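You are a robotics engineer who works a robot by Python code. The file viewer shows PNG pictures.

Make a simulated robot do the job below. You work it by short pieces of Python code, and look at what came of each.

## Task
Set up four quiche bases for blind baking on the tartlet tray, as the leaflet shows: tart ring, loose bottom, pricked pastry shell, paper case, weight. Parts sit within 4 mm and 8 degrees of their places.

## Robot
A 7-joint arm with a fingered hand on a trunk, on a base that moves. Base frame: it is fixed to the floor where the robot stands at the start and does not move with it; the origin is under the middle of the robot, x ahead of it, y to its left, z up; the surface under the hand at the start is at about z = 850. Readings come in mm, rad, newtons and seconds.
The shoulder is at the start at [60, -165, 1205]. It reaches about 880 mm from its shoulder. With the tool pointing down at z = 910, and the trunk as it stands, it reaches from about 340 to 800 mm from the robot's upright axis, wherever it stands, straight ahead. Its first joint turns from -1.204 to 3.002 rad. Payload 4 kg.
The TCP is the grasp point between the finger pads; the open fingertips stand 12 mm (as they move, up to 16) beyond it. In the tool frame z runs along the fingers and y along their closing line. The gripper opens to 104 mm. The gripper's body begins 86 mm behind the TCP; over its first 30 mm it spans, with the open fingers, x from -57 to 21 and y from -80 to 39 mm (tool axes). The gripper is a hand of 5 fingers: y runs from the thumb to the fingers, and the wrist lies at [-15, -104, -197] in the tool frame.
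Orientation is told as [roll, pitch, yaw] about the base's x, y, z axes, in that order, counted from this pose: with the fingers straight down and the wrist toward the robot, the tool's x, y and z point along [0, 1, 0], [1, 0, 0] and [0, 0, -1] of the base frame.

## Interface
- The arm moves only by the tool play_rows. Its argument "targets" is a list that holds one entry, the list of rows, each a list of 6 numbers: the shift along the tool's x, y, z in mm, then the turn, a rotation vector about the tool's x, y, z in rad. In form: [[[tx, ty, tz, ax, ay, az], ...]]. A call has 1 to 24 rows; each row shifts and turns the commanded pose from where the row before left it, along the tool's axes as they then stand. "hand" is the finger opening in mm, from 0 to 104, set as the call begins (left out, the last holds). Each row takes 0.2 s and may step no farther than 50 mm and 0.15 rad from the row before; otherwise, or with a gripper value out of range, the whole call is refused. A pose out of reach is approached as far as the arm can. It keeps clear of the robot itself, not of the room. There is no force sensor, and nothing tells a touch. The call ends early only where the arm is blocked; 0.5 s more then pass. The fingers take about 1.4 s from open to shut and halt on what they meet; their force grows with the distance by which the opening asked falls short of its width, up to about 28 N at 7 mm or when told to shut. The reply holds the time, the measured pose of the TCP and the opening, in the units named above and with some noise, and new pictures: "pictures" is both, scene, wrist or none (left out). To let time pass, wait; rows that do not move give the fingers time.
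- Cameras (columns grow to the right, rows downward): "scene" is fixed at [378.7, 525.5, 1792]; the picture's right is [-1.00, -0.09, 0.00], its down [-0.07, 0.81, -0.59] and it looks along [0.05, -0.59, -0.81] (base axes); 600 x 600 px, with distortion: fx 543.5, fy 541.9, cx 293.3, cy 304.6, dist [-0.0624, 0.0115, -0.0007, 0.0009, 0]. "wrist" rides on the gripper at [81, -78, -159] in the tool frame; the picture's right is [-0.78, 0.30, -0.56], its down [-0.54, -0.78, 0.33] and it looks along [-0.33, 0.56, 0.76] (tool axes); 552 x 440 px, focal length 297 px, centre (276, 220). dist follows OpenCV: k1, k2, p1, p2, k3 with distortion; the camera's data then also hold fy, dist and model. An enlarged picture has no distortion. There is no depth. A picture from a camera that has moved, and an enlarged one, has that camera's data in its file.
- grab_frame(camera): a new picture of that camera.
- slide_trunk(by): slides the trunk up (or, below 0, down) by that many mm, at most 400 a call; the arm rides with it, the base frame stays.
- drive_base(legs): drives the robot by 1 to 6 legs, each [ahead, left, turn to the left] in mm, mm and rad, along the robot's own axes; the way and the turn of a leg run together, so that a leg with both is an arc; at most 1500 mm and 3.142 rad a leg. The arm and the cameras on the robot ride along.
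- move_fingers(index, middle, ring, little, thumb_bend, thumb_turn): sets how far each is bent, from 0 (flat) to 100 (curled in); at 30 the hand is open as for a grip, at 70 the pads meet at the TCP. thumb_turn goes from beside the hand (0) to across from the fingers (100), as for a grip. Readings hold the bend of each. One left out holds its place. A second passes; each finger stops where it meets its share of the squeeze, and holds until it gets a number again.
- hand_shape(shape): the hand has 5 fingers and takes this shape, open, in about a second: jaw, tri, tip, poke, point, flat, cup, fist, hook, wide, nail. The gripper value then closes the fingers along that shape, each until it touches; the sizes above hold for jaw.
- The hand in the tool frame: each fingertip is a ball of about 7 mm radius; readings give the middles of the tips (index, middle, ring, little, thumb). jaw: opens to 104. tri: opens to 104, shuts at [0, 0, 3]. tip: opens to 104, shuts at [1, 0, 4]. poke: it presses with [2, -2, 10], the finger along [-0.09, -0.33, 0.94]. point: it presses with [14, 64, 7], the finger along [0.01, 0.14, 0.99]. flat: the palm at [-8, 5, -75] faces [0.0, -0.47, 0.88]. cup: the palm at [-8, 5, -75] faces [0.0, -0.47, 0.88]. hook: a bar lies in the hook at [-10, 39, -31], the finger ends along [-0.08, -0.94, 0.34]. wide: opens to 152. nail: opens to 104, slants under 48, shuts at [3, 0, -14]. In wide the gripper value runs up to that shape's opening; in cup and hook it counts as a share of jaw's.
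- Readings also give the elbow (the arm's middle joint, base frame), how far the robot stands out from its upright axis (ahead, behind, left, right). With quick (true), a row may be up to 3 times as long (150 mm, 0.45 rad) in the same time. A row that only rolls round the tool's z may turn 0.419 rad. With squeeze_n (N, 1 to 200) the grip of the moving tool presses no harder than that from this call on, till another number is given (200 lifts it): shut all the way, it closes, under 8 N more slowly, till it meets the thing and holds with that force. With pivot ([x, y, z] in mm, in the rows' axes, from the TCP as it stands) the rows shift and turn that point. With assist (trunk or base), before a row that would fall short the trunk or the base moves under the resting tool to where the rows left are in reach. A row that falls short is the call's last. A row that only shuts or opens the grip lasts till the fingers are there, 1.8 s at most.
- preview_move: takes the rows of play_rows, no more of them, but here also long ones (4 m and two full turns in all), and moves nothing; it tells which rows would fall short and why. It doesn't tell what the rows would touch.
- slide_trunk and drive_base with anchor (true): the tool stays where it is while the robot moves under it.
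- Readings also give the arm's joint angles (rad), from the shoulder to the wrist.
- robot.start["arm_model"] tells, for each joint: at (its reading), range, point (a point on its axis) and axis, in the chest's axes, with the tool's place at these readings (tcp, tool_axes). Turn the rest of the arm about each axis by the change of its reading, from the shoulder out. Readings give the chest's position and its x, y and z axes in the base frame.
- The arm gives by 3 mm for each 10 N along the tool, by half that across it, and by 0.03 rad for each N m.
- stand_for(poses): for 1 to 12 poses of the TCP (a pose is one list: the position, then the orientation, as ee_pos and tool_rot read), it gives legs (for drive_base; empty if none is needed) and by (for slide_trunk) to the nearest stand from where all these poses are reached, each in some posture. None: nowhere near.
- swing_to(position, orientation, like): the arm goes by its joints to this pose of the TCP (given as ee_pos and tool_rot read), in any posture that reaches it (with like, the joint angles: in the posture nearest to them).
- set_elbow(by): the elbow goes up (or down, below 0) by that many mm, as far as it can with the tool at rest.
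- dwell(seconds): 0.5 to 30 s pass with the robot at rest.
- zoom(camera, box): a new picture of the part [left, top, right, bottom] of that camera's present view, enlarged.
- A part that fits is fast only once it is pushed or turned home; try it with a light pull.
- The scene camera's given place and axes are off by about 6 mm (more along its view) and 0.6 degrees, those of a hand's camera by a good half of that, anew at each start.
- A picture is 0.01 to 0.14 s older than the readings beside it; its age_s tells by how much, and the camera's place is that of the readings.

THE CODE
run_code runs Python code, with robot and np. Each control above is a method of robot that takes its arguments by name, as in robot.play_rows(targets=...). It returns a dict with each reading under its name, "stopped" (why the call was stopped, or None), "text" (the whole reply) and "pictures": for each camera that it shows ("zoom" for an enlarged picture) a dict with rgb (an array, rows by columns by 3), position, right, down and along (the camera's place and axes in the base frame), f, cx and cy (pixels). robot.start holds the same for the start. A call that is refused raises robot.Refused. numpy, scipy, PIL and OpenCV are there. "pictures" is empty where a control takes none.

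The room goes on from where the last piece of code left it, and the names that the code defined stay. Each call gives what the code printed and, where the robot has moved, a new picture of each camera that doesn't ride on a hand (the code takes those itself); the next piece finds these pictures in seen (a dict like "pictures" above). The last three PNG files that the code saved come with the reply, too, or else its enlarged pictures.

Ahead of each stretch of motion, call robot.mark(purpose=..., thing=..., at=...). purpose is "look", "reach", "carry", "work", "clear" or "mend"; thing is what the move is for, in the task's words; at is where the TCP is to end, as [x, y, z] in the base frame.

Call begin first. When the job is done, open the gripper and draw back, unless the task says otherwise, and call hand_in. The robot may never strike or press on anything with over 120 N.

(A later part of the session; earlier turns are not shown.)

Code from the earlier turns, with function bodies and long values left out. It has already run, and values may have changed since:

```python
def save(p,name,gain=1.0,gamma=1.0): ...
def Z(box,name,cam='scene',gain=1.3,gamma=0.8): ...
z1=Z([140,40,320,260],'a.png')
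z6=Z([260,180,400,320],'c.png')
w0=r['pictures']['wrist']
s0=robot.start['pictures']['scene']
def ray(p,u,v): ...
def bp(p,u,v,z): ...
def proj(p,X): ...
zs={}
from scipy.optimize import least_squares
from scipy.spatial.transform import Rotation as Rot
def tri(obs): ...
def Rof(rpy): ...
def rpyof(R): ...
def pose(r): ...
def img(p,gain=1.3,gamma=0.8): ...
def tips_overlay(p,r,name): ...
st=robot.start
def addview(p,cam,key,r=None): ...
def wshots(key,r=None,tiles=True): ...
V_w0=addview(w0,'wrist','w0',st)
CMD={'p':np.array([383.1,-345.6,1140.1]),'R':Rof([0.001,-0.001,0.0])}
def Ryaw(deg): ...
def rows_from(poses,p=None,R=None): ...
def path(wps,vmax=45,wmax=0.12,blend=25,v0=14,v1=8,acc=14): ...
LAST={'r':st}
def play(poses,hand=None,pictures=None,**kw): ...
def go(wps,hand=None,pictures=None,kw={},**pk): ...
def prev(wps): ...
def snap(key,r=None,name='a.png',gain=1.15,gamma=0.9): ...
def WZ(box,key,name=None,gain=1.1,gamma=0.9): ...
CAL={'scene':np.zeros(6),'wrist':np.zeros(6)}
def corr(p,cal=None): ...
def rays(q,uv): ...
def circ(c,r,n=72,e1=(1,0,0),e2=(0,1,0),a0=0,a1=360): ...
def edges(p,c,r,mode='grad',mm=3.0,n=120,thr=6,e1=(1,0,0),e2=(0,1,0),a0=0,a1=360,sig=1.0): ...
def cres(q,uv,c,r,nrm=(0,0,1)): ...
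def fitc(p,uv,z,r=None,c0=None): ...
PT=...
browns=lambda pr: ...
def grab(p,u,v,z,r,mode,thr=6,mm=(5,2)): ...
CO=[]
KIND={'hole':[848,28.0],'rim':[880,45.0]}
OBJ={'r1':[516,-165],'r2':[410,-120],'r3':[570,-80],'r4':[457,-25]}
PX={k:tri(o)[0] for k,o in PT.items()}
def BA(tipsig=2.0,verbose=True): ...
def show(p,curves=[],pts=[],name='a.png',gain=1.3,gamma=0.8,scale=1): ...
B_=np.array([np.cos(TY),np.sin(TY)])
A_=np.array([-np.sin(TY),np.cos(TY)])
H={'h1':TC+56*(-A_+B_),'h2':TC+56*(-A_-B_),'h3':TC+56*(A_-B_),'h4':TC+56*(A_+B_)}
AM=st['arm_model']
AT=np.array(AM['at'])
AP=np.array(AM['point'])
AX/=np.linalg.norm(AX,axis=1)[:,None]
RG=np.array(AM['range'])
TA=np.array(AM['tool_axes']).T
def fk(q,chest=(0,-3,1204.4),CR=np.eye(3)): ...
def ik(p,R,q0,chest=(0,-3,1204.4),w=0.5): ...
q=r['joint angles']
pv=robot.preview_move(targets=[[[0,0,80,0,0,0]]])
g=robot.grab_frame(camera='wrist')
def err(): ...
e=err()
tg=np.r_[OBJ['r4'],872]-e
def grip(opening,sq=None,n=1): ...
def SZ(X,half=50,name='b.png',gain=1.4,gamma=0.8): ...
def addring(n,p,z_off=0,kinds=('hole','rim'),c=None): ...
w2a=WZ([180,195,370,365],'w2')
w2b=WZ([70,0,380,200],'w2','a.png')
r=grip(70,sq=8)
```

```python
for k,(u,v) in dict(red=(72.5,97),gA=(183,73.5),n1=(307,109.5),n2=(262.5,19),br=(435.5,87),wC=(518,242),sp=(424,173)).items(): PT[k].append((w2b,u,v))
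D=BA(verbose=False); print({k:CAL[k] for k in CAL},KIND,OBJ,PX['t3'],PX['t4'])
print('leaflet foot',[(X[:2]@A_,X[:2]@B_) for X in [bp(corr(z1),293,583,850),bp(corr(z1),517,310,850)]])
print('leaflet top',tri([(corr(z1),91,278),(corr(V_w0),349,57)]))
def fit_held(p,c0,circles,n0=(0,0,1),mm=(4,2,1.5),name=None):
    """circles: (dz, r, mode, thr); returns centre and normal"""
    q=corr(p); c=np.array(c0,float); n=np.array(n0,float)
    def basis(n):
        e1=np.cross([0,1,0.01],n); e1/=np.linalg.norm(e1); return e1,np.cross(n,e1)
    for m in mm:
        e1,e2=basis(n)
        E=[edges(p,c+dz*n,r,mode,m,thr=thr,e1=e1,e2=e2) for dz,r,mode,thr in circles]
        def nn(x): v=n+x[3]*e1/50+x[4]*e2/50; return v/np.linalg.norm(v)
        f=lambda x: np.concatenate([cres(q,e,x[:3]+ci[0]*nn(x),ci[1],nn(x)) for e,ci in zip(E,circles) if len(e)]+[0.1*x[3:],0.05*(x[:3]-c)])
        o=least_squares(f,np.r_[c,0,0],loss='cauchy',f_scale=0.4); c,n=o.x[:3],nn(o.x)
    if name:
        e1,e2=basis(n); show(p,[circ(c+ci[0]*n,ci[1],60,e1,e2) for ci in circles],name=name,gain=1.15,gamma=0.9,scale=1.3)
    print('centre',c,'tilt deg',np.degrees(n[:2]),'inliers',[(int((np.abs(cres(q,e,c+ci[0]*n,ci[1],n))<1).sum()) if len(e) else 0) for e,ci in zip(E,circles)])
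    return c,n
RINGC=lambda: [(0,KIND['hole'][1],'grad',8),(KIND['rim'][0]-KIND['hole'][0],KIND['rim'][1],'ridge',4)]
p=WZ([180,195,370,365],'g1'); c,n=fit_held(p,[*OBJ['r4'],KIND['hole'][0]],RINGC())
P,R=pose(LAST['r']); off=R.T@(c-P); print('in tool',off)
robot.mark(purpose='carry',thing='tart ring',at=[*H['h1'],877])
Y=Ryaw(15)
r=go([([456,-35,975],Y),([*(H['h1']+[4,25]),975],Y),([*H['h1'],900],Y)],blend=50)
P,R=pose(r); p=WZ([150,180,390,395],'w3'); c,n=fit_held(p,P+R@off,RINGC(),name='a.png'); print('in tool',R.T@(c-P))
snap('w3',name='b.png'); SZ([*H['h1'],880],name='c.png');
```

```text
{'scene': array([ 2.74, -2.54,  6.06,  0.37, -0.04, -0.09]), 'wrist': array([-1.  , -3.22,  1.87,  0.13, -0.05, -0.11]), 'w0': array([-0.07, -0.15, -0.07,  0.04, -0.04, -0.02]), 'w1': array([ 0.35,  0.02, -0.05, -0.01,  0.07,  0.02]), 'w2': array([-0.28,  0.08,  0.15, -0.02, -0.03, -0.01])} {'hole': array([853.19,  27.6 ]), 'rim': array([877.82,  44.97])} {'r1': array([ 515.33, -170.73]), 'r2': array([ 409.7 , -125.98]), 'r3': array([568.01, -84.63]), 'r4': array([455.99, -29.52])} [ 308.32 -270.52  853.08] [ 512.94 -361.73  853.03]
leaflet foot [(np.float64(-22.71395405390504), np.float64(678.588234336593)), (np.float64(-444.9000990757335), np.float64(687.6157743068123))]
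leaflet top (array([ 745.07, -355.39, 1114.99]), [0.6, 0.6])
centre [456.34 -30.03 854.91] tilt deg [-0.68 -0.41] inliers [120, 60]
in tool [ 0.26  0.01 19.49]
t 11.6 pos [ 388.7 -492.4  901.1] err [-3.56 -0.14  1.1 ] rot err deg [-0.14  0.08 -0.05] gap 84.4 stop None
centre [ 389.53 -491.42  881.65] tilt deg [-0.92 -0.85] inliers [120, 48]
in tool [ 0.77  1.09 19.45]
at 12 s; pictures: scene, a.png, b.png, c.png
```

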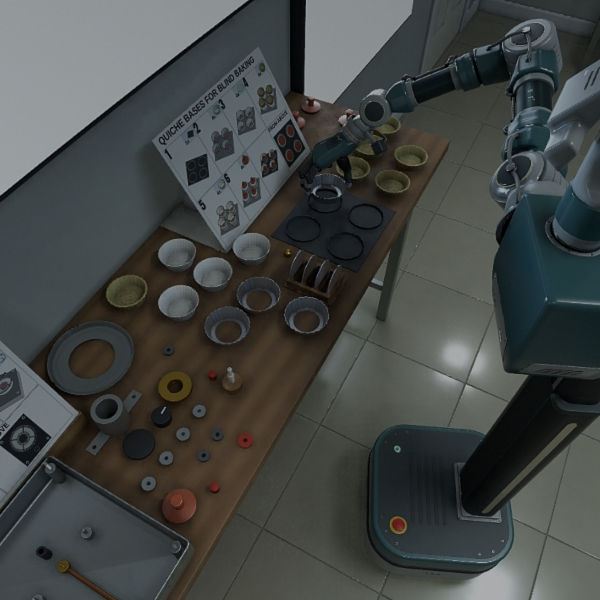

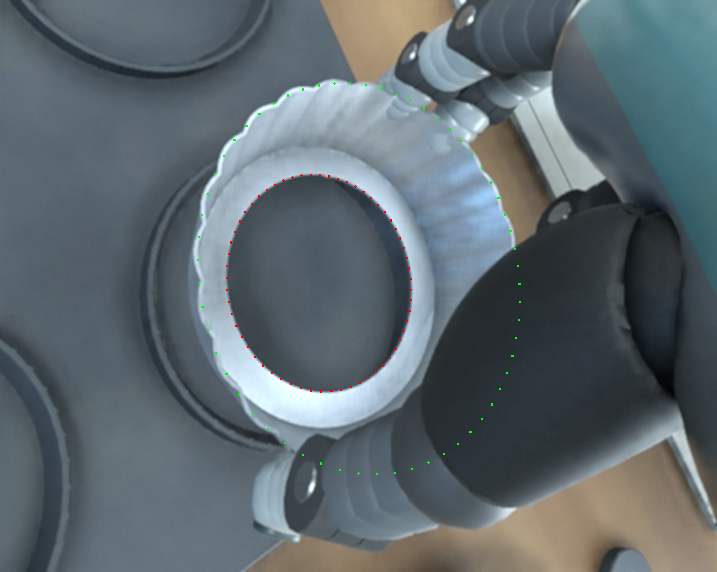

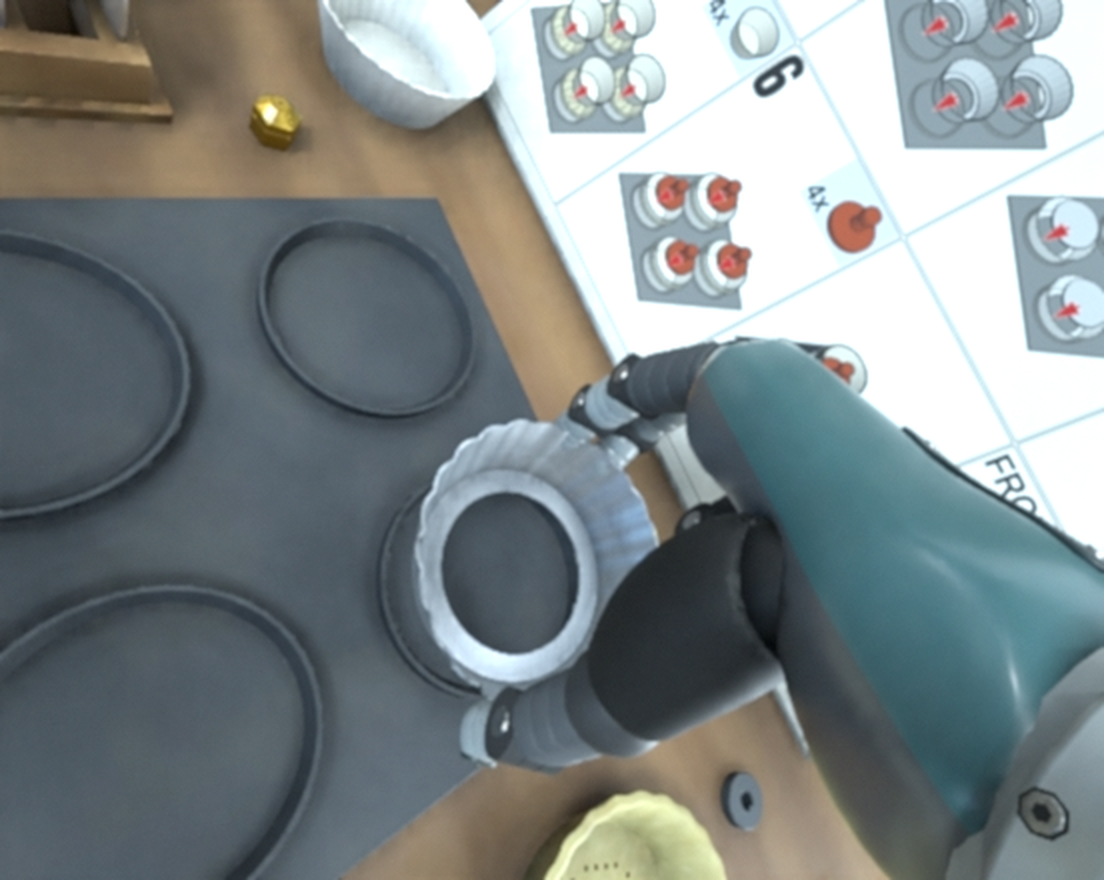

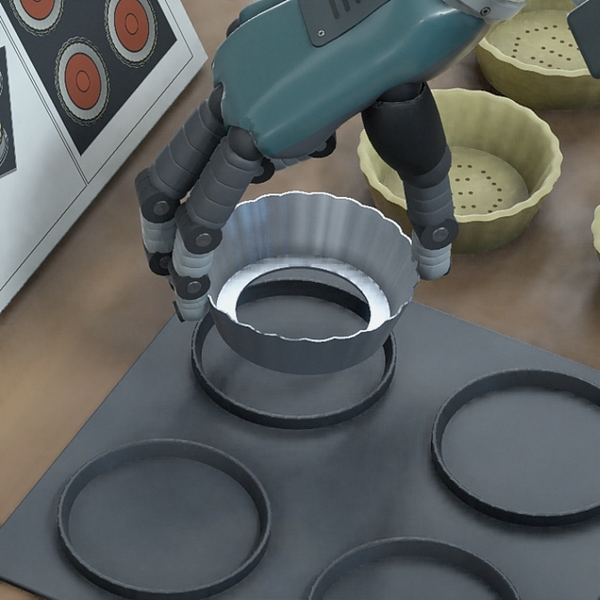

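```python
c_held=c.copy()
KIND['collar']=np.array([860.3,41.5])
for k in H: OBJ[k]=H[k].copy()
def addcollar(n,p,mm=2.2,thr=2.5,add=True):
    z,rr=KIND['collar']; c=OBJ[n]
    e=edges(p,[*c,z],rr,'ridge',mm,thr=thr,n=160); 
    if len(e)<10: print(n,'few'); return np.zeros((0,2))
    x,res=fitc(p,e,z,r=rr,c0=c); e=e[res<0.6]; print(n,p['key'],x,len(e))
    if add: CO.append((n,'collar',p,e))
    return e
w3f=WZ([0,0,552,440],'w3')
w3a=WZ([0,90,300,329],'w3'); w3b=WZ([0,201,300,440],'w3')
E=[addcollar('h4',w3a),addcollar('h3',w3a)]; show(w3a,[],np.concatenate(E),'a.png',1.5)
E=[addcollar('h2',w3b),addcollar('h1',w3b)]; show(w3b,[],np.concatenate(E),'b.png',1.5)
E=[addcollar(h,zs['w_tray']) for h in ['h2','h3','h4']]
E=[addcollar(h,z6) for h in H]; show(z6,[],np.concatenate(E),'c.png',2)
PT['t4'].append((w3f,437/2,198.5/2)); PT['wD'].append((w3f,746/2,801/2))
D=BA(verbose=True)
```

```text
h4 w3 [ 437.82 -390.9 ] 83
h3 w3 [ 336.53 -345.66] 76
h2 w3 [ 290.92 -447.25] 83
h1 w3 [ 392.08 -492.66] 66
h2 w0 [ 291.2  -446.18] 61
h3 w0 [ 336.1  -344.24] 97
h4 w0 [ 438.34 -389.7 ] 57
h1 s0 [ 392.9  -492.12] 56
h2 s0 [ 290.75 -444.9 ] 18
h3 s0 [ 336.57 -343.17] 28
h4 s0 [ 438.59 -390.5 ] 59
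cal scene [ 1.84 -2.8   5.    0.35  0.   -0.12] +- [2.03 1.83 2.29 0.09 0.1  0.09]
cal wrist [-1.15 -3.21  2.27  0.08 -0.06 -0.13] +- [0.8  1.22 1.67 0.11 0.1  0.08]
cal w0 [ 0.05 -0.1  -0.19  0.03 -0.01 -0.01] +- [0.35 0.36 0.35 0.06 0.06 0.06]
cal w1 [ 0.33  0.05  0.   -0.02  0.07  0.02] +- [0.36 0.34 0.32 0.06 0.07 0.06]
cal w2 [-0.35  0.18  0.25 -0.03 -0.04 -0.01] +- [0.37 0.33 0.34 0.07 0.07 0.06]
cal w3 [-0.06 -0.18 -0.03  0.02 -0.02 -0.01] +- [0.36 0.38 0.36 0.07 0.07 0.06]
kind collar [859.7  42. ] +- [1.65 0.07]
kind hole [852.1   27.65] +- [1.66 0.07]
kind rim [876.79  45.05] +- [1.64 0.08]
obj h1 [ 392.56 -492.89] +- [0.97 1.34]
obj h2 [ 290.52 -447.16] +- [0.94 1.3 ]
obj h3 [ 336.23 -344.89] +- [0.91 1.28]
obj h4 [ 438.41 -390.77] +- [0.94 1.3 ]
obj r1 [ 515.63 -171.22] +- [0.95 1.26]
obj r2 [ 409.79 -126.48] +- [0.91 1.23]
obj r3 [568.4 -85. ] +- [1.   1.26]
obj r4 [456.18 -29.82] +- [0.93 1.21]
{'prior': 1.8, 'view': 2.1, 'pt_red': 0.3, 'pt_gA': 0.4, 'pt_gB': 0.4, 'pt_n1': 0.3, 'pt_n2': 0.4, 'pt_n3': 0.5, 'pt_br': 0.5, 'pt_wC': 2.0, 'pt_sp': 0.8, 'pt_bfr': 0.9, 'pt_br2': 1.0, 'pt_tr': 0.1, 'pt_noz': 3.0, 'pt_t4': 1.6, 'pt_t3': 0.4, 'pt_wD': 1.1, 'tips': 1.3, 'samez': 0.4, 'c0_r1_hole_s0': 1.5, 'c1_r1_rim_s0': 3.1, 'c2_r2_hole_s0': 1.1, 'c3_r2_rim_s0': 3.1, 'c4_r3_hole_s0': 1.0, 'c5_r3_rim_s0': 3.2, 'c6_r4_hole_s0': 1.0, 'c7_r4_rim_s0': 2.8, 'c8_r4_hole_w1': 0.5, 'c9_r4_rim_w1': 2.9, 'c10_r3_hole_w0': 1.1, 'c11_r3_rim_w0': 3.0, 'c12_r1_hole_w0': 0.9, 'c13_r1_rim_w0': 3.0, 'c14_r4_hole_w2': 0.7, 'c15_r4_rim_w2': 2.9, 'c16_h4_collar_w3': 0.9, 'c17_h3_collar_w3': 0.9, 'c18_h2_collar_w3': 0.7, 'c19_h1_collar_w3': 2.3, 'c20_h2_collar_w0': 1.4, 'c21_h3_collar_w0': 0.9, 'c22_h4_collar_w0': 1.1, 'c23_h1_collar_s0': 1.2, 'c24_h2_collar_s0': 1.2, 'c25_h3_collar_s0': 1.2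, 'c26_h4_collar_s0': 1.3}
tips mm [-0.62 -0.12  0.66 -0.15  0.1  -0.37  0.96  0.11  0.15 -2.04 -0.31  0.01 -0.51 -0.36]
at 12 s; pictures: a.png, b.png, c.png
```

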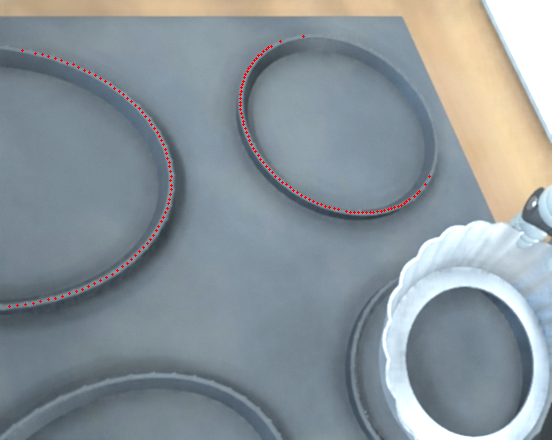

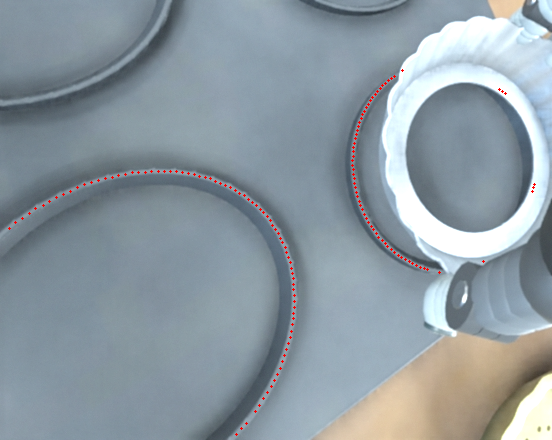

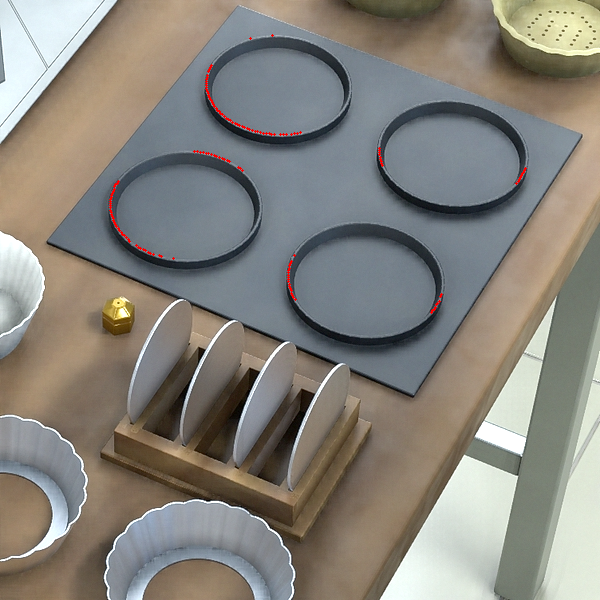

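```python
for k in H: H[k]=OBJ[k].copy()
c,n=fit_held(p,c_held,RINGC()); P,R=pose(LAST['r']); off=R.T@(c-P)
ZS=854.4
d=np.r_[H['h1'],ZS]-c; print(d)
tg=CMD['p']+d
r=go([(tg+[0,0,14],Y),(tg,Y)],vmax=12,v0=8,v1=4,acc=5,blend=6)
P,R=pose(r); p=WZ([150,180,390,395],'x'); c,n=fit_held(p,P+R@off,RINGC(),name='a.png'); print('in tool',R.T@(c-P),'to place',c[:2]-H['h1'])
SZ([*H['h1'],870],name='c.png');
```

```text
centre [ 389.83 -491.35  880.91] tilt deg [-0.89 -0.81] inliers [120, 48]
[  2.73  -1.54 -26.51]
t 12.8 pos [ 393.6 -492.8  875.9] err [-1.38  1.    2.41] rot err deg [-0.25  0.05 -0.05] gap 84.4 stop None
centre [ 395.38 -493.81  855.56] tilt deg [-0.97  0.02] inliers [120, 52]
in tool [-1.35  1.5  20.35] to place [ 2.83 -0.92]
at 13 s; pictures: scene, a.png, c.png
```

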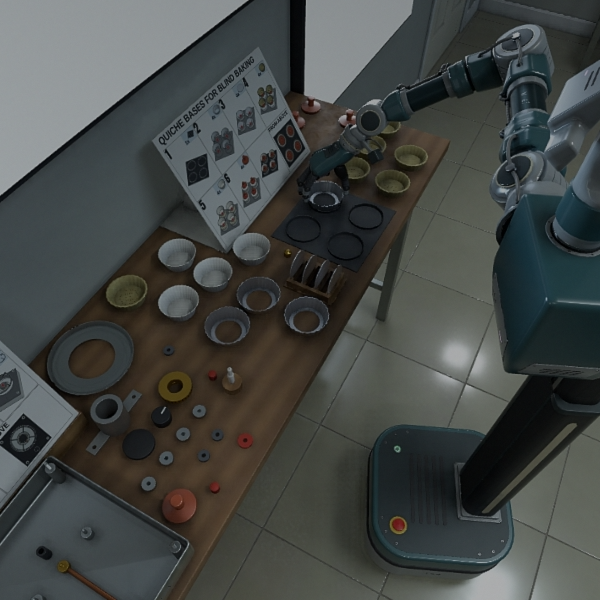

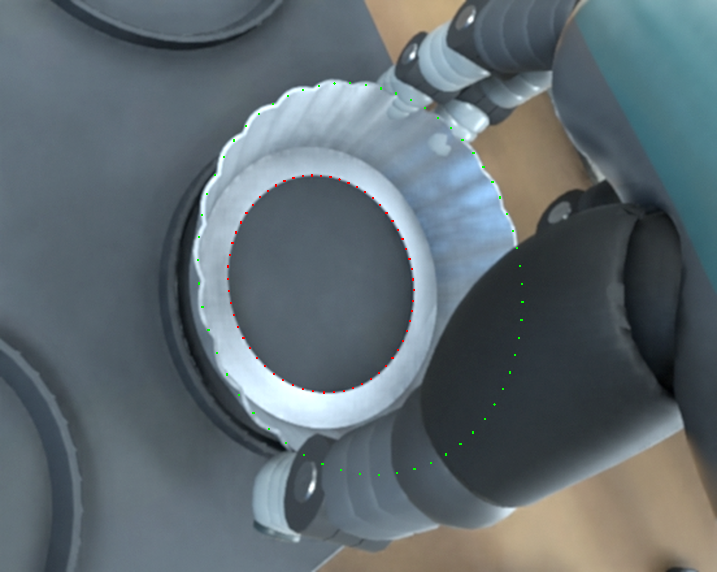

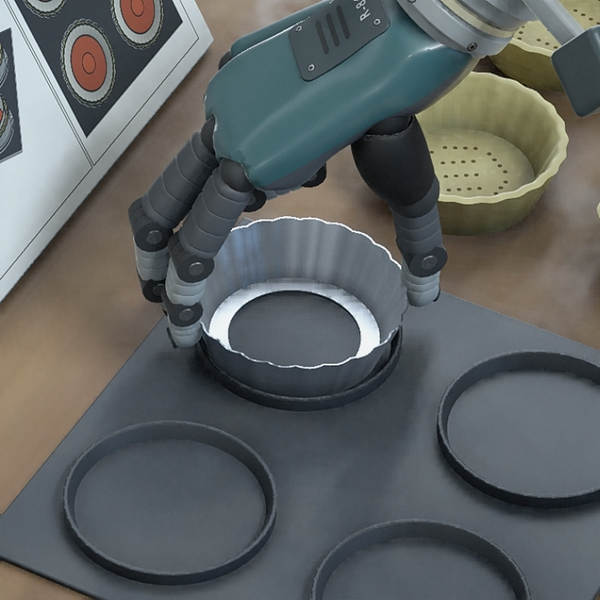

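```python
def camM(p):
    M=np.array([p['right'],p['down'],p['along']],float).T; U,_,Vt=np.linalg.svd(M); return U@Vt
P0,Rr0=pose(st); CT=Rr0.T@(w0['position']-P0); CRm=Rr0.T@camM(w0); print(CT,CRm)
def tcp(p):
    R=camM(p)@CRm.T; return np.array(p['position'])-R@CT,R
for i in range(4):
    g=robot.grab_frame(camera='wrist'); a,b=tcp(g['pictures']['wrist']); print(a,np.degrees(rpyof(b)),g['taken'])
print(tcp(p)[0])
r=play([(CMD['p']+[-2.3,0.8,-1.0],Y)])
r=grip(102)
robot.mark(purpose='clear',thing='tart ring',at=[*H['h1'],930])
p=WZ([150,180,390,395],'x'); c,n=fit_held(p,[*H['h1'],ZS],RINGC(),name='a.png'); print('to place',c[:2]-H['h1'])
```

```text
[  81.62  -78.82 -159.17] [[-0.78 -0.54 -0.33]
 [ 0.3  -0.78  0.55]
 [-0.56  0.33  0.76]]
[ 395.97 -494.24  875.3 ] [-0.12 -0.08 14.91] 
[ 395.97 -494.24  875.3 ] [-0.12 -0.08 14.91] 
[ 395.97 -494.24  875.3 ] [-0.12 -0.08 14.91] 
[ 395.97 -494.24  875.3 ] [-0.12 -0.08 14.91] 
[ 395.97 -494.24  875.3 ]
t 13.5 pos [ 392.7 -493.6  875.7] err [ 0.02 -0.6   3.21] rot err deg [-0.28  0.16 -0.05] gap 82.1 stop None
t 15.9 gap 102.0 pos [392.4, -492.3, 875.7] tips [[9.0, 56.7, 3.9], [-8.3, 57.8, 4.6], [-25.1, -7.2, -56.3], [-36.8, -8.2, -61.4], [0.4, -59.2, 2.4]] bend [31.0, 31.0, 95.0, 96.0, 30.0, 97.0] None
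centre [ 392.26 -493.63  855.11] tilt deg [-0.22  0.15] inliers [120, 52]
to place [-0.3  -0.74]
at 16 s; pictures: scene, a.png
```

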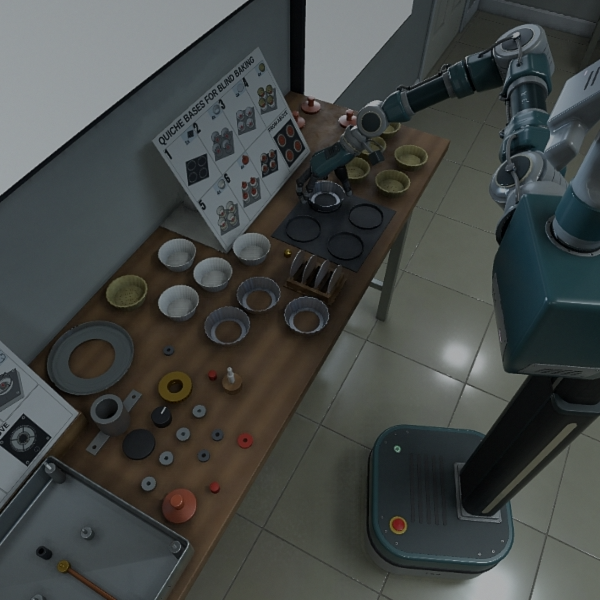

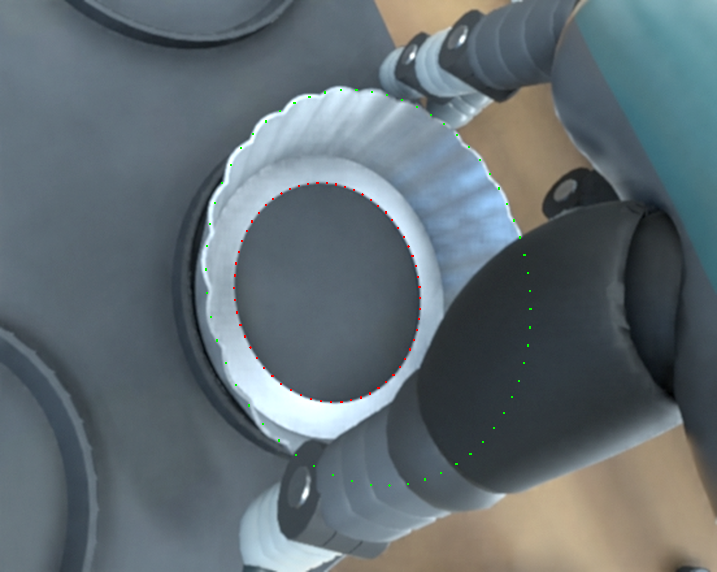

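```python
import time
ZS=855.1
def settle(t=0.5):
    time.sleep(t)
    g=robot.grab_frame(camera='wrist')['pictures']['wrist']; P,R=tcp(g)
    print('settled',P,'err',P-CMD['p'],'rot',np.degrees(Rot.from_matrix(R@CMD['R'].T).as_rotvec())); return P,R
def pick_ring(n):
    c=OBJ[n]; a=CMD['p']
    robot.mark(purpose='reach',thing='tart ring',at=[*c,873])
    go([([a[0],a[1],965],Y),([*c,965],Y),([*c,872],Y)],blend=45,v1=5,acc=12)
    P,R=settle(0.3)
    p=WZ([150,180,390,395],'x'); cc,nn=fit_held(p,[*c,KIND['hole'][0]],RINGC()); o=R.T@(cc-P); print('in tool',o)
    assert np.abs(o[:2]).max()<4
    grip(70,sq=8)
    return o
def carry_ring(h,o):
    a=CMD['p']; robot.mark(purpose='carry',thing='tart ring',at=[*H[h],876])
    go([([a[0],a[1],978],Y),([*H[h],978],Y),([*H[h],896],Y)],blend=45,v1=5,acc=12)
    P,R=settle(0.5); p=WZ([150,180,390,395],'x'); c,n=fit_held(p,P+R@[0,0,o[2]],RINGC(),name='a.png'); print('in tool',R.T@(c-P),'to place',c[:2]-H[h])
    return c
o=pick_ring('r2'); c=carry_ring('h2',o); SZ([*H['h2'],880],name='c.png');
```

```text
t 19.5 pos [ 408.3 -125.   873.9] err [-1.49  1.48  1.9 ] rot err deg [-0.17  0.19 -0.05] gap 102.0 stop None
settled [ 409.73 -126.3   872.74] err [-0.06  0.18  0.74] rot [-0.04 -0.04 -0.14]
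centre [ 409.93 -127.94  852.55] tilt deg [-0.32  0.22] inliers [120, 55]
in tool [-1.62 -0.24 20.19]
t 20.8 gap 84.1 pos [408.4, -125.1, 874.1] tips [[9.0, 48.8, 3.8], [-7.6, 49.1, 3.9], [-24.2, -7.1, -60.6], [-36.2, -7.6, -67.3], [0.1, -49.7, 2.9]] bend [38.0, 38.0, 99.0, 100.0, 37.0, 98.0] None
t 22.9 pos [ 395.7 -160.3  975.3] err [105.18 286.86  79.3 ] rot err deg [-0.17  0.19 -0.05] gap 84.0 stop None
settled [ 396.45 -161.8   974.33] err [105.93 285.35  78.33] rot [-0.06  0.04 -0.11]
centre [ 396.09 -163.89  954.9 ] tilt deg [ 0.74 -0.2 ] inliers [111, 56]
in tool [-1.91 -0.86 19.44] to place [105.58 283.27]
at 23 s; pictures: scene, a.png, c.png
```

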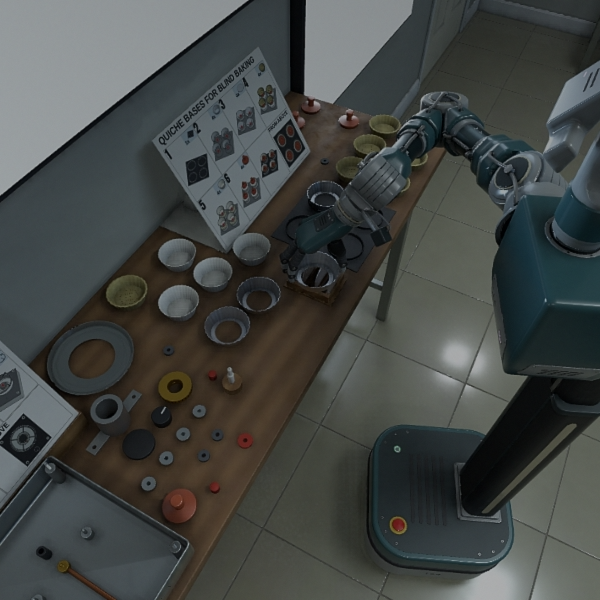

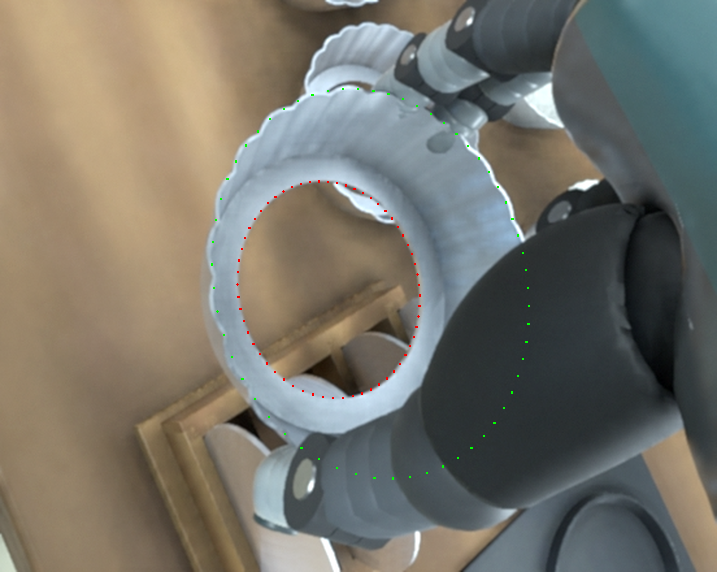

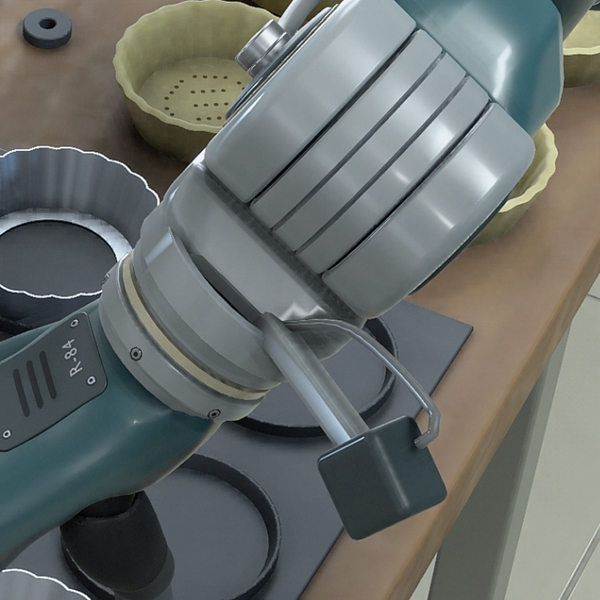

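```python
print(LAST['r']['text']); print(LAST['r'].keys())
P,R=settle(0.1)
CMD['p']=P.copy(); CMD['R']=Y
prev([([440,-260,975],Y),([400,-400,975],Y),([*H['h2'],940],Y),([*H['h2'],876],Y)]);
prev([([440,-260,975],Ryaw(0)),([400,-360,975],Ryaw(-30)),([*H['h2'],940],Ryaw(-65)),([*H['h2'],876],Ryaw(-65))]);
prev([([440,-260,975],Y),([400,-330,975],Y),([*H['h3'],940],Y),([*H['h3'],876],Y)]);
```

```text
time_s: 22.9
ee_pos: [395.7, -160.3, 975.3]
tool_rot: [-0.002, 0.004, 0.261]
finger_gap: 84.0
shape: tri
bend: [38.0, 38.0, 100.0, 100.0, 37.0, 98.0]
fingertips: [[9.0, 48.8, 3.8], [-7.6, 49.1, 3.9], [-25.0, -3.8, -65.7], [-37.5, -5.0, -71.1], [0.1, -49.7, 2.9]]
joint angles: [0.723, 1.22, -0.785, 2.515, 0.881, -1.365, 0.911]
elbow: [158.8, -480.8, 1117.3]
out of reach, approached as far as the arm can: row 5 (row 5: joint 4 at its end (1 is at the shoulder); short by 12.0 mm and 0.0 rad)
joints allow a turn about the tool's z of: [0.0, -4.014]
trunk travel left (down, up): [-700.0, 210.0]
robot x, y, heading: [1.6, -0.8, -0.0]
stands out: [472.0, 240.0, 240.0, 554.0]
chest position: [2.2, -4.0, 1205.8]
chest axes: [[1.0, 0.0001, -0.0015], [0.0, 1.0, 0.0031], [0.0015, -0.0031, 1.0]]
dict_keys(['stopped', 'text', 'time_s', 'ee_pos', 'tool_rot', 'finger_gap', 'shape', 'bend', 'fingertips', 'joint angles', 'elbow', 'out of reach, approached as far as the arm can', "joints allow a turn about the tool's z of", 'trunk travel left (down, up)', 'robot x, y, heading', 'stands out', 'chest position', 'chest axes', 'pictures'])
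settled [ 396.45 -161.8   974.33] err [105.93 285.35  78.33] rot [-0.06  0.04 -0.11]
every row is in reach
fingertips at the last pose, as now bent (base frame): [[337.0, -425.0, 875.0], [341.0, -442.0, 875.0], [295.0, -472.0, 945.0], [297.0, -484.0, 950.0], [243.0, -460.0, 876.0]]
every row is in reach
fingertips at the last pose, as now bent (base frame): [[321.0, -487.0, 875.0], [305.0, -494.0, 875.0], [268.0, -454.0, 945.0], [257.0, -458.0, 950.0], [271.0, -401.0, 876.0]]
every row is in reach
fingertips at the last pose, as now bent (base frame): [[382.0, -323.0, 874.0], [387.0, -339.0, 874.0], [340.0, -370.0, 945.0], [342.0, -381.0, 950.0], [289.0, -357.0, 876.0]]
at 23 s; pictures: scene
```

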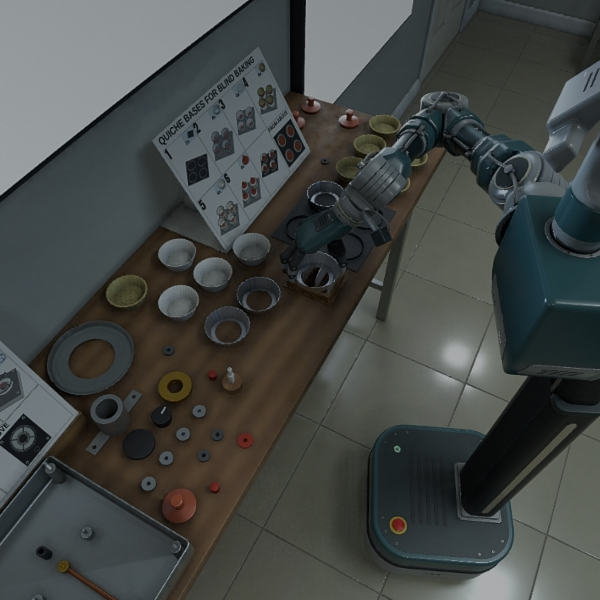

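```python
def resync():
    pv=robot.preview_move(targets=[[[0,0,0,0,0,0]]]); k=[k for k in pv if k.startswith('fingertips at')][0]
    T=np.array(pv[k]); F=np.array(LAST['r']['fingertips']); p=(T-F@CMD['R'].T).mean(0); print('cmd est',p,'had',CMD['p']); return p
CMD['p']=resync()
def check(poses):
    if len(poses)>24:
        idx=np.unique(np.round(np.linspace(0,len(poses)-1,24)).astype(int)); poses=[poses[i] for i in idx]
    t=robot.preview_move(targets=[rows_from(poses)])['text']
    ok=t.startswith('every row is in reach')
    if not ok: print(t)
    return ok
def play(poses,hand=None,pictures=None,**kw):
    if not check(poses): raise RuntimeError('not in reach')
    r=None
    for i in range(0,len(poses),24):
        ch=poses[i:i+24]
        a=dict(targets=[rows_from(ch)],**kw)
        if hand is not None and i==0: a['hand']=hand
        r=robot.play_rows(**a); LAST['r']=r
        CMD['p'],CMD['R']=ch[-1][0].copy(),ch[-1][1].copy()
        p,R=pose(r); e=p-CMD['p']; er=Rot.from_matrix(R@CMD['R'].T).as_rotvec()
        print('t',r['time_s'],'pos',p,'err',e,'rot',np.degrees(er),'gap',r['finger_gap'],'elbow',r['elbow'],'q',r['joint angles'])
        if r['stopped'] or 'out of reach' in r['text'] or np.linalg.norm(e)>12:
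            print(r['text']); raise RuntimeError('stopped')
    return r
go([([425,-260,978],Y),([350,-400,965],Y),([*H['h2'],935],Y),([*(H['h2']+[0.3,2]),896],Y)],blend=45,v1=5,acc=12)
P,R=settle(0.5); p=WZ([150,180,390,395],'x'); c,n=fit_held(p,P+R@[-1.9,-0.8,19.5],RINGC(),name='a.png'); print('in tool',R.T@(c-P),'to place',c[:2]-H['h2'])
SZ([*H['h2'],880],name='c.png');
```

```text
cmd est [ 397.83 -161.06  976.56] had [ 396.45 -161.8   974.33]
t 26.3 pos [ 291.2 -444.2  896.8] err [0.38 0.96 0.8 ] rot [-0.09  0.33  0.01] gap 84.0 elbow [-53.9, -472.0, 1300.5] q [0.881, 2.077, -1.566, 2.11, 2.011, -0.284, -0.627]
settled [ 290.92 -445.17  895.25] err [ 0.1  -0.02 -0.75] rot [ 0.02  0.21 -0.05]
centre [ 290.85 -447.47  875.55] tilt deg [-0.18  0.16] inliers [120, 43]
in tool [-2.22 -0.59 19.7 ] to place [ 0.33 -0.31]
at 26 s; pictures: scene, a.png, c.png
```

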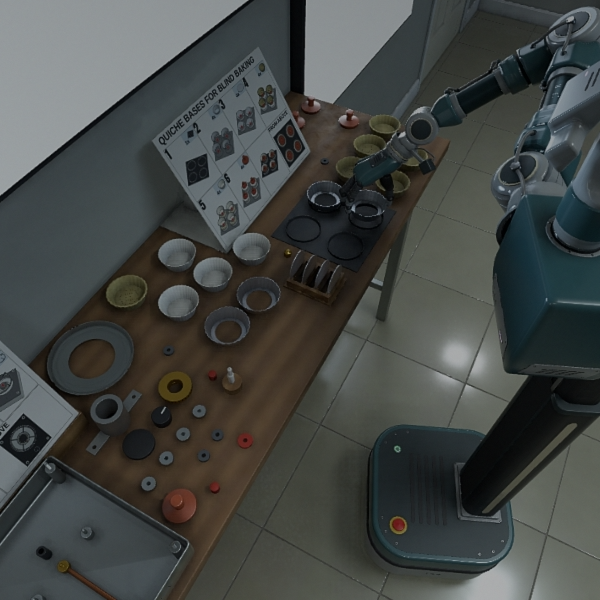

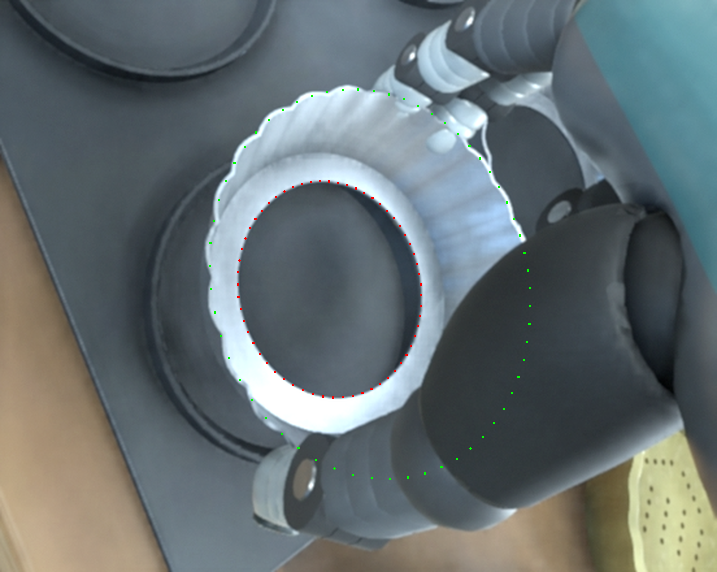

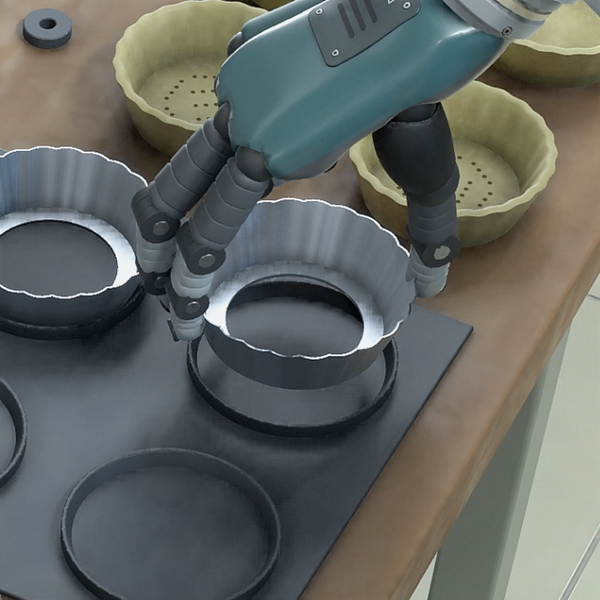

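```python
def set_ring(h,c):
    d=np.r_[H[h],ZS+0.3]-c; tg=CMD['p']+d
    go([(tg+[0,0,10],Y),(tg,Y)],vmax=10,v0=8,v1=3,acc=4,blend=5)
    P,R=settle(0.3); p=WZ([150,180,390,395],'x'); c,n=fit_held(p,[*H[h],ZS],RINGC()); print('to place',c[:2]-H[h])
    assert c[2]<ZS+3
    robot.mark(purpose='clear',thing='tart ring',at=[*H[h],940])
    grip(102)
    p=WZ([150,180,390,395],'x'); c,n=fit_held(p,[*H[h],ZS],RINGC(),name='b.png'); print('left at',c[:2]-H[h])
def pick_ring(n,via=[]):
    c=OBJ[n]; a=CMD['p']
    robot.mark(purpose='reach',thing='tart ring',at=[*c,873])
    go([([a[0],a[1],940],Y)]+via+[([*c,955],Y),([*c,872],Y)],blend=45,v1=5,acc=12)
    P,R=settle(0.3)
    p=WZ([150,180,390,395],'x'); cc,nn=fit_held(p,[*c,KIND['hole'][0]],RINGC()); o=R.T@(cc-P); print('in tool',o)
    assert np.abs(o[:2]).max()<4
    grip(70,sq=8)
    return o
def carry_ring(h,o,via=[]):
    a=CMD['p']; robot.mark(purpose='carry',thing='tart ring',at=[*H[h],876])
    t=H[h]-(Y@[o[0],0,0])[:2]
    go([([a[0],a[1],970],Y)]+via+[([*t,965],Y),([*t,896],Y)],blend=40,v1=5,acc=12)
    P,R=settle(0.5); p=WZ([150,180,390,395],'x'); c,n=fit_held(p,P+R@[o[0],0,o[2]],RINGC(),name='a.png'); print('in tool',R.T@(c-P),'to place',c[:2]-H[h])
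    return c
set_ring('h2',c)
o=pick_ring('r3',via=[([390,-340,965],Y),([480,-210,965],Y)])
c=carry_ring('h4',o,via=[([495,-260,975],Y)]); SZ([*H['h4'],880],name='c.png');
```

```text
t 27.3 pos [ 289.2 -444.2  875.9] err [-1.28  0.64  0.05] rot [-0.09  0.33  0.01] gap 84.0 elbow [-46.0, -478.4, 1290.7] q [0.881, 2.037, -1.62, 2.087, 2.002, -0.237, -0.644]
settled [ 289.73 -444.9   875.44] err [-0.75 -0.06 -0.41] rot [0.03 0.09 0.03]
centre [ 289.86 -447.27  855.47] tilt deg [-0.41  0.26] inliers [120, 45]
to place [-0.65 -0.12]
t 32.5 gap 95.5 pos [289.5, -444.5, 876.0] tips [[8.7, 57.9, 2.7], [-7.7, 58.0, 3.6], [-24.7, -6.7, -54.9], [-35.2, -9.7, -61.8], [-0.3, -60.0, 1.8]] bend [32.0, 31.0, 95.0, 96.0, 34.0, 97.0] None
centre [ 290.31 -447.66  854.76] tilt deg [-0.38  0.13] inliers [120, 52]
left at [-0.21 -0.51]
t 37.1 pos [566.9 -83.4 873.1] err [-1.5  1.6  1.1] rot [-0.06  0.22  0.01] gap 95.5 elbow [261.7, -360.0, 1013.8] q [0.764, 0.66, -0.922, 1.841, 0.604, -1.272, 0.663]
settled [567.65 -82.97 870.96] err [-0.76  2.03 -1.04] rot [ 0.13  0.07 -0.  ]
centre [567.55 -83.89 851.49] tilt deg [-0.35  0.09] inliers [120, 45]
in tool [-0.91 -0.32 19.46]
t 39.3 gap 82.3 pos [566.9, -83.3, 872.9] tips [[9.1, 48.8, 2.3], [-9.5, 49.7, 3.9], [-24.8, -7.5, -61.5], [-35.4, -8.4, -66.8], [-0.1, -50.4, 2.6]] bend [38.0, 38.0, 99.0, 100.0, 38.0, 98.0] None
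t 42.8 pos [ 435.1 -389.4  895.3] err [-3.08  0.48 -0.7 ] rot [-0.    0.24  0.01] gap 81.9 elbow [63.0, -504.3, 1240.2] q [0.354, 1.702, -0.805, 1.972, 1.4, -0.475, 0.161]
settled [ 437.94 -389.95  894.95] err [-0.24 -0.07 -1.05] rot [ 0.12  0.03 -0.03]
centre [ 437.69 -390.94  876.02] tilt deg [-0.29 -1.  ] inliers [120, 46]
in tool [-0.93 -0.5  18.92] to place [-0.73 -0.17]
at 43 s; pictures: scene, b.png, a.png, c.png
```

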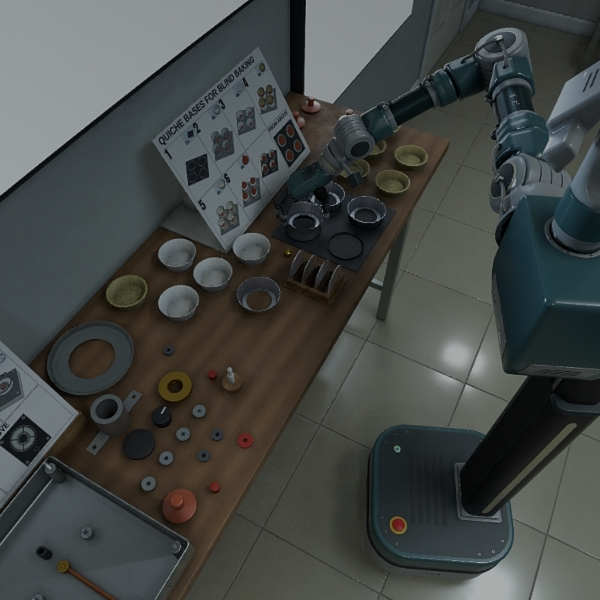

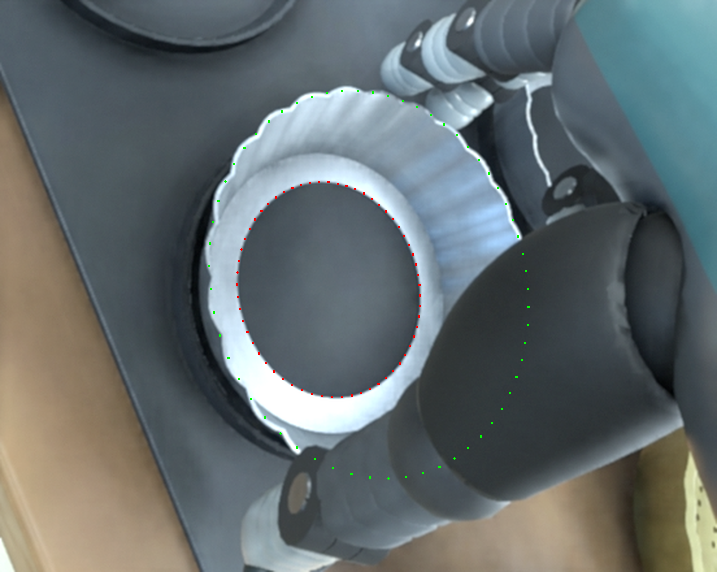

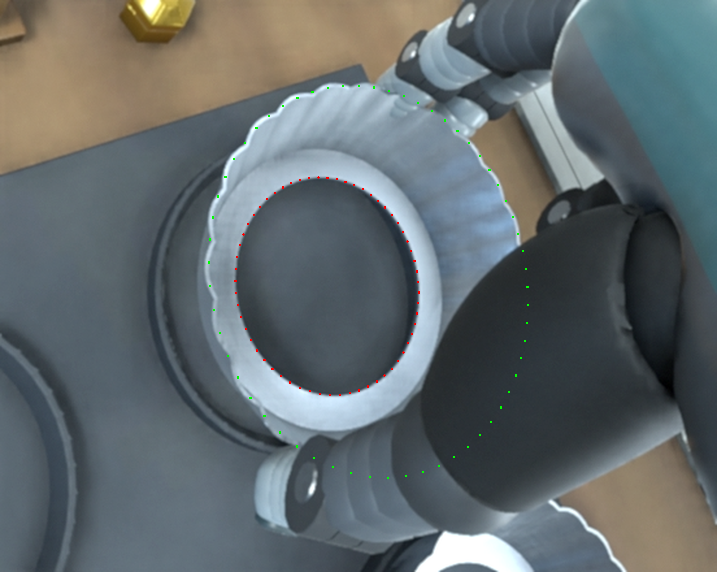

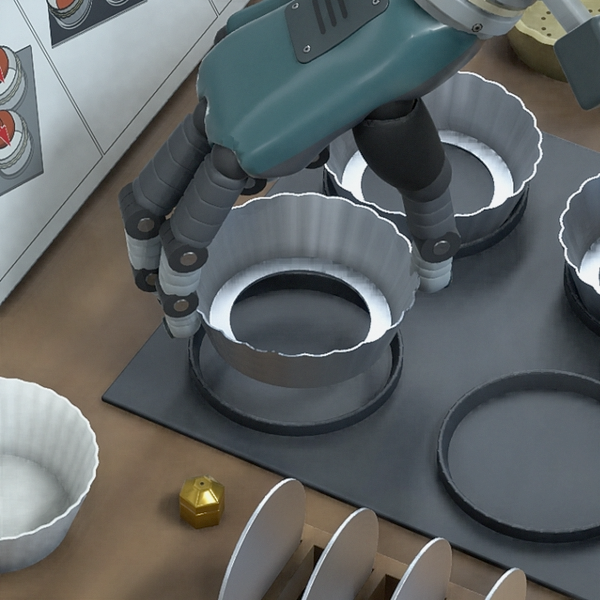

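```python
set_ring('h4',c)
o=pick_ring('r1',via=[([475,-290,962],Y)])
c=carry_ring('h3',o,via=[([430,-255,976],Y)]); SZ([*H['h3'],880],name='c.png');
```

```text
t 44.3 pos [ 438.1 -390.3  875.8] err [-0.81 -0.59  0.42] rot [-0.06  0.22  0.01] gap 81.9 elbow [67.2, -503.9, 1224.4] q [0.337, 1.658, -0.819, 1.943, 1.344, -0.457, 0.178]
settled [ 439.52 -389.71  875.18] err [ 0.62  0.   -0.2 ] rot [ 0.06 -0.01  0.03]
centre [ 439.28 -391.07  856.6 ] tilt deg [-0.52 -0.11] inliers [120, 49]
to place [ 0.86 -0.31]
t 49.4 gap 95.6 pos [438.9, -391.6, 875.5] tips [[8.3, 58.2, 3.0], [-9.9, 58.1, 3.4], [-24.3, -6.8, -56.4], [-35.7, -9.0, -61.9], [-0.4, -59.1, 0.7]] bend [31.0, 31.0, 95.0, 96.0, 35.0, 97.0] None
centre [ 438.59 -392.6   855.87] tilt deg [-0.28  0.07] inliers [120, 63]
left at [ 0.17 -1.83]
t 52.3 pos [ 515.  -171.8  871.5] err [-0.63 -0.58 -0.5 ] rot [-0.09  0.33  0.01] gap 95.6 elbow [186.3, -429.1, 1035.9] q [0.579, 0.941, -0.784, 2.023, 0.705, -1.168, 0.611]
settled [ 516.39 -171.53  870.33] err [ 0.76 -0.31 -1.67] rot [ 0.    0.05 -0.12]
centre [ 515.76 -171.35  852.6 ] tilt deg [-0.34  0.23] inliers [120, 57]
in tool [ 0.33 -0.55 17.73]
t 54.5 gap 87.7 pos [515.1, -171.5, 871.7] tips [[8.0, 52.6, 4.5], [-8.9, 49.0, 4.1], [-24.9, -7.1, -61.3], [-35.8, -7.9, -68.1], [-0.7, -49.3, 3.1]] bend [34.0, 37.0, 99.0, 100.0, 37.0, 98.0] None
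t 57.6 pos [ 335.3 -346.4  897.7] err [-1.01 -1.2   1.7 ] rot [-0.06  0.22  0.01] gap 86.7 elbow [9.8, -491.6, 1291.5] q [0.585, 1.932, -1.23, 2.316, 0.887, -0.33, 0.661]
settled [ 336.43 -347.84  896.31] err [ 0.11 -2.63  0.31] rot [ 0.1   0.07 -0.05]
centre [ 337.68 -347.1   878.55] tilt deg [-0.69 -0.45] inliers [120, 49]
in tool [ 0.36  1.41 17.76] to place [ 1.45 -2.21]
at 58 s; pictures: scene, b.png, a.png, c.png
```

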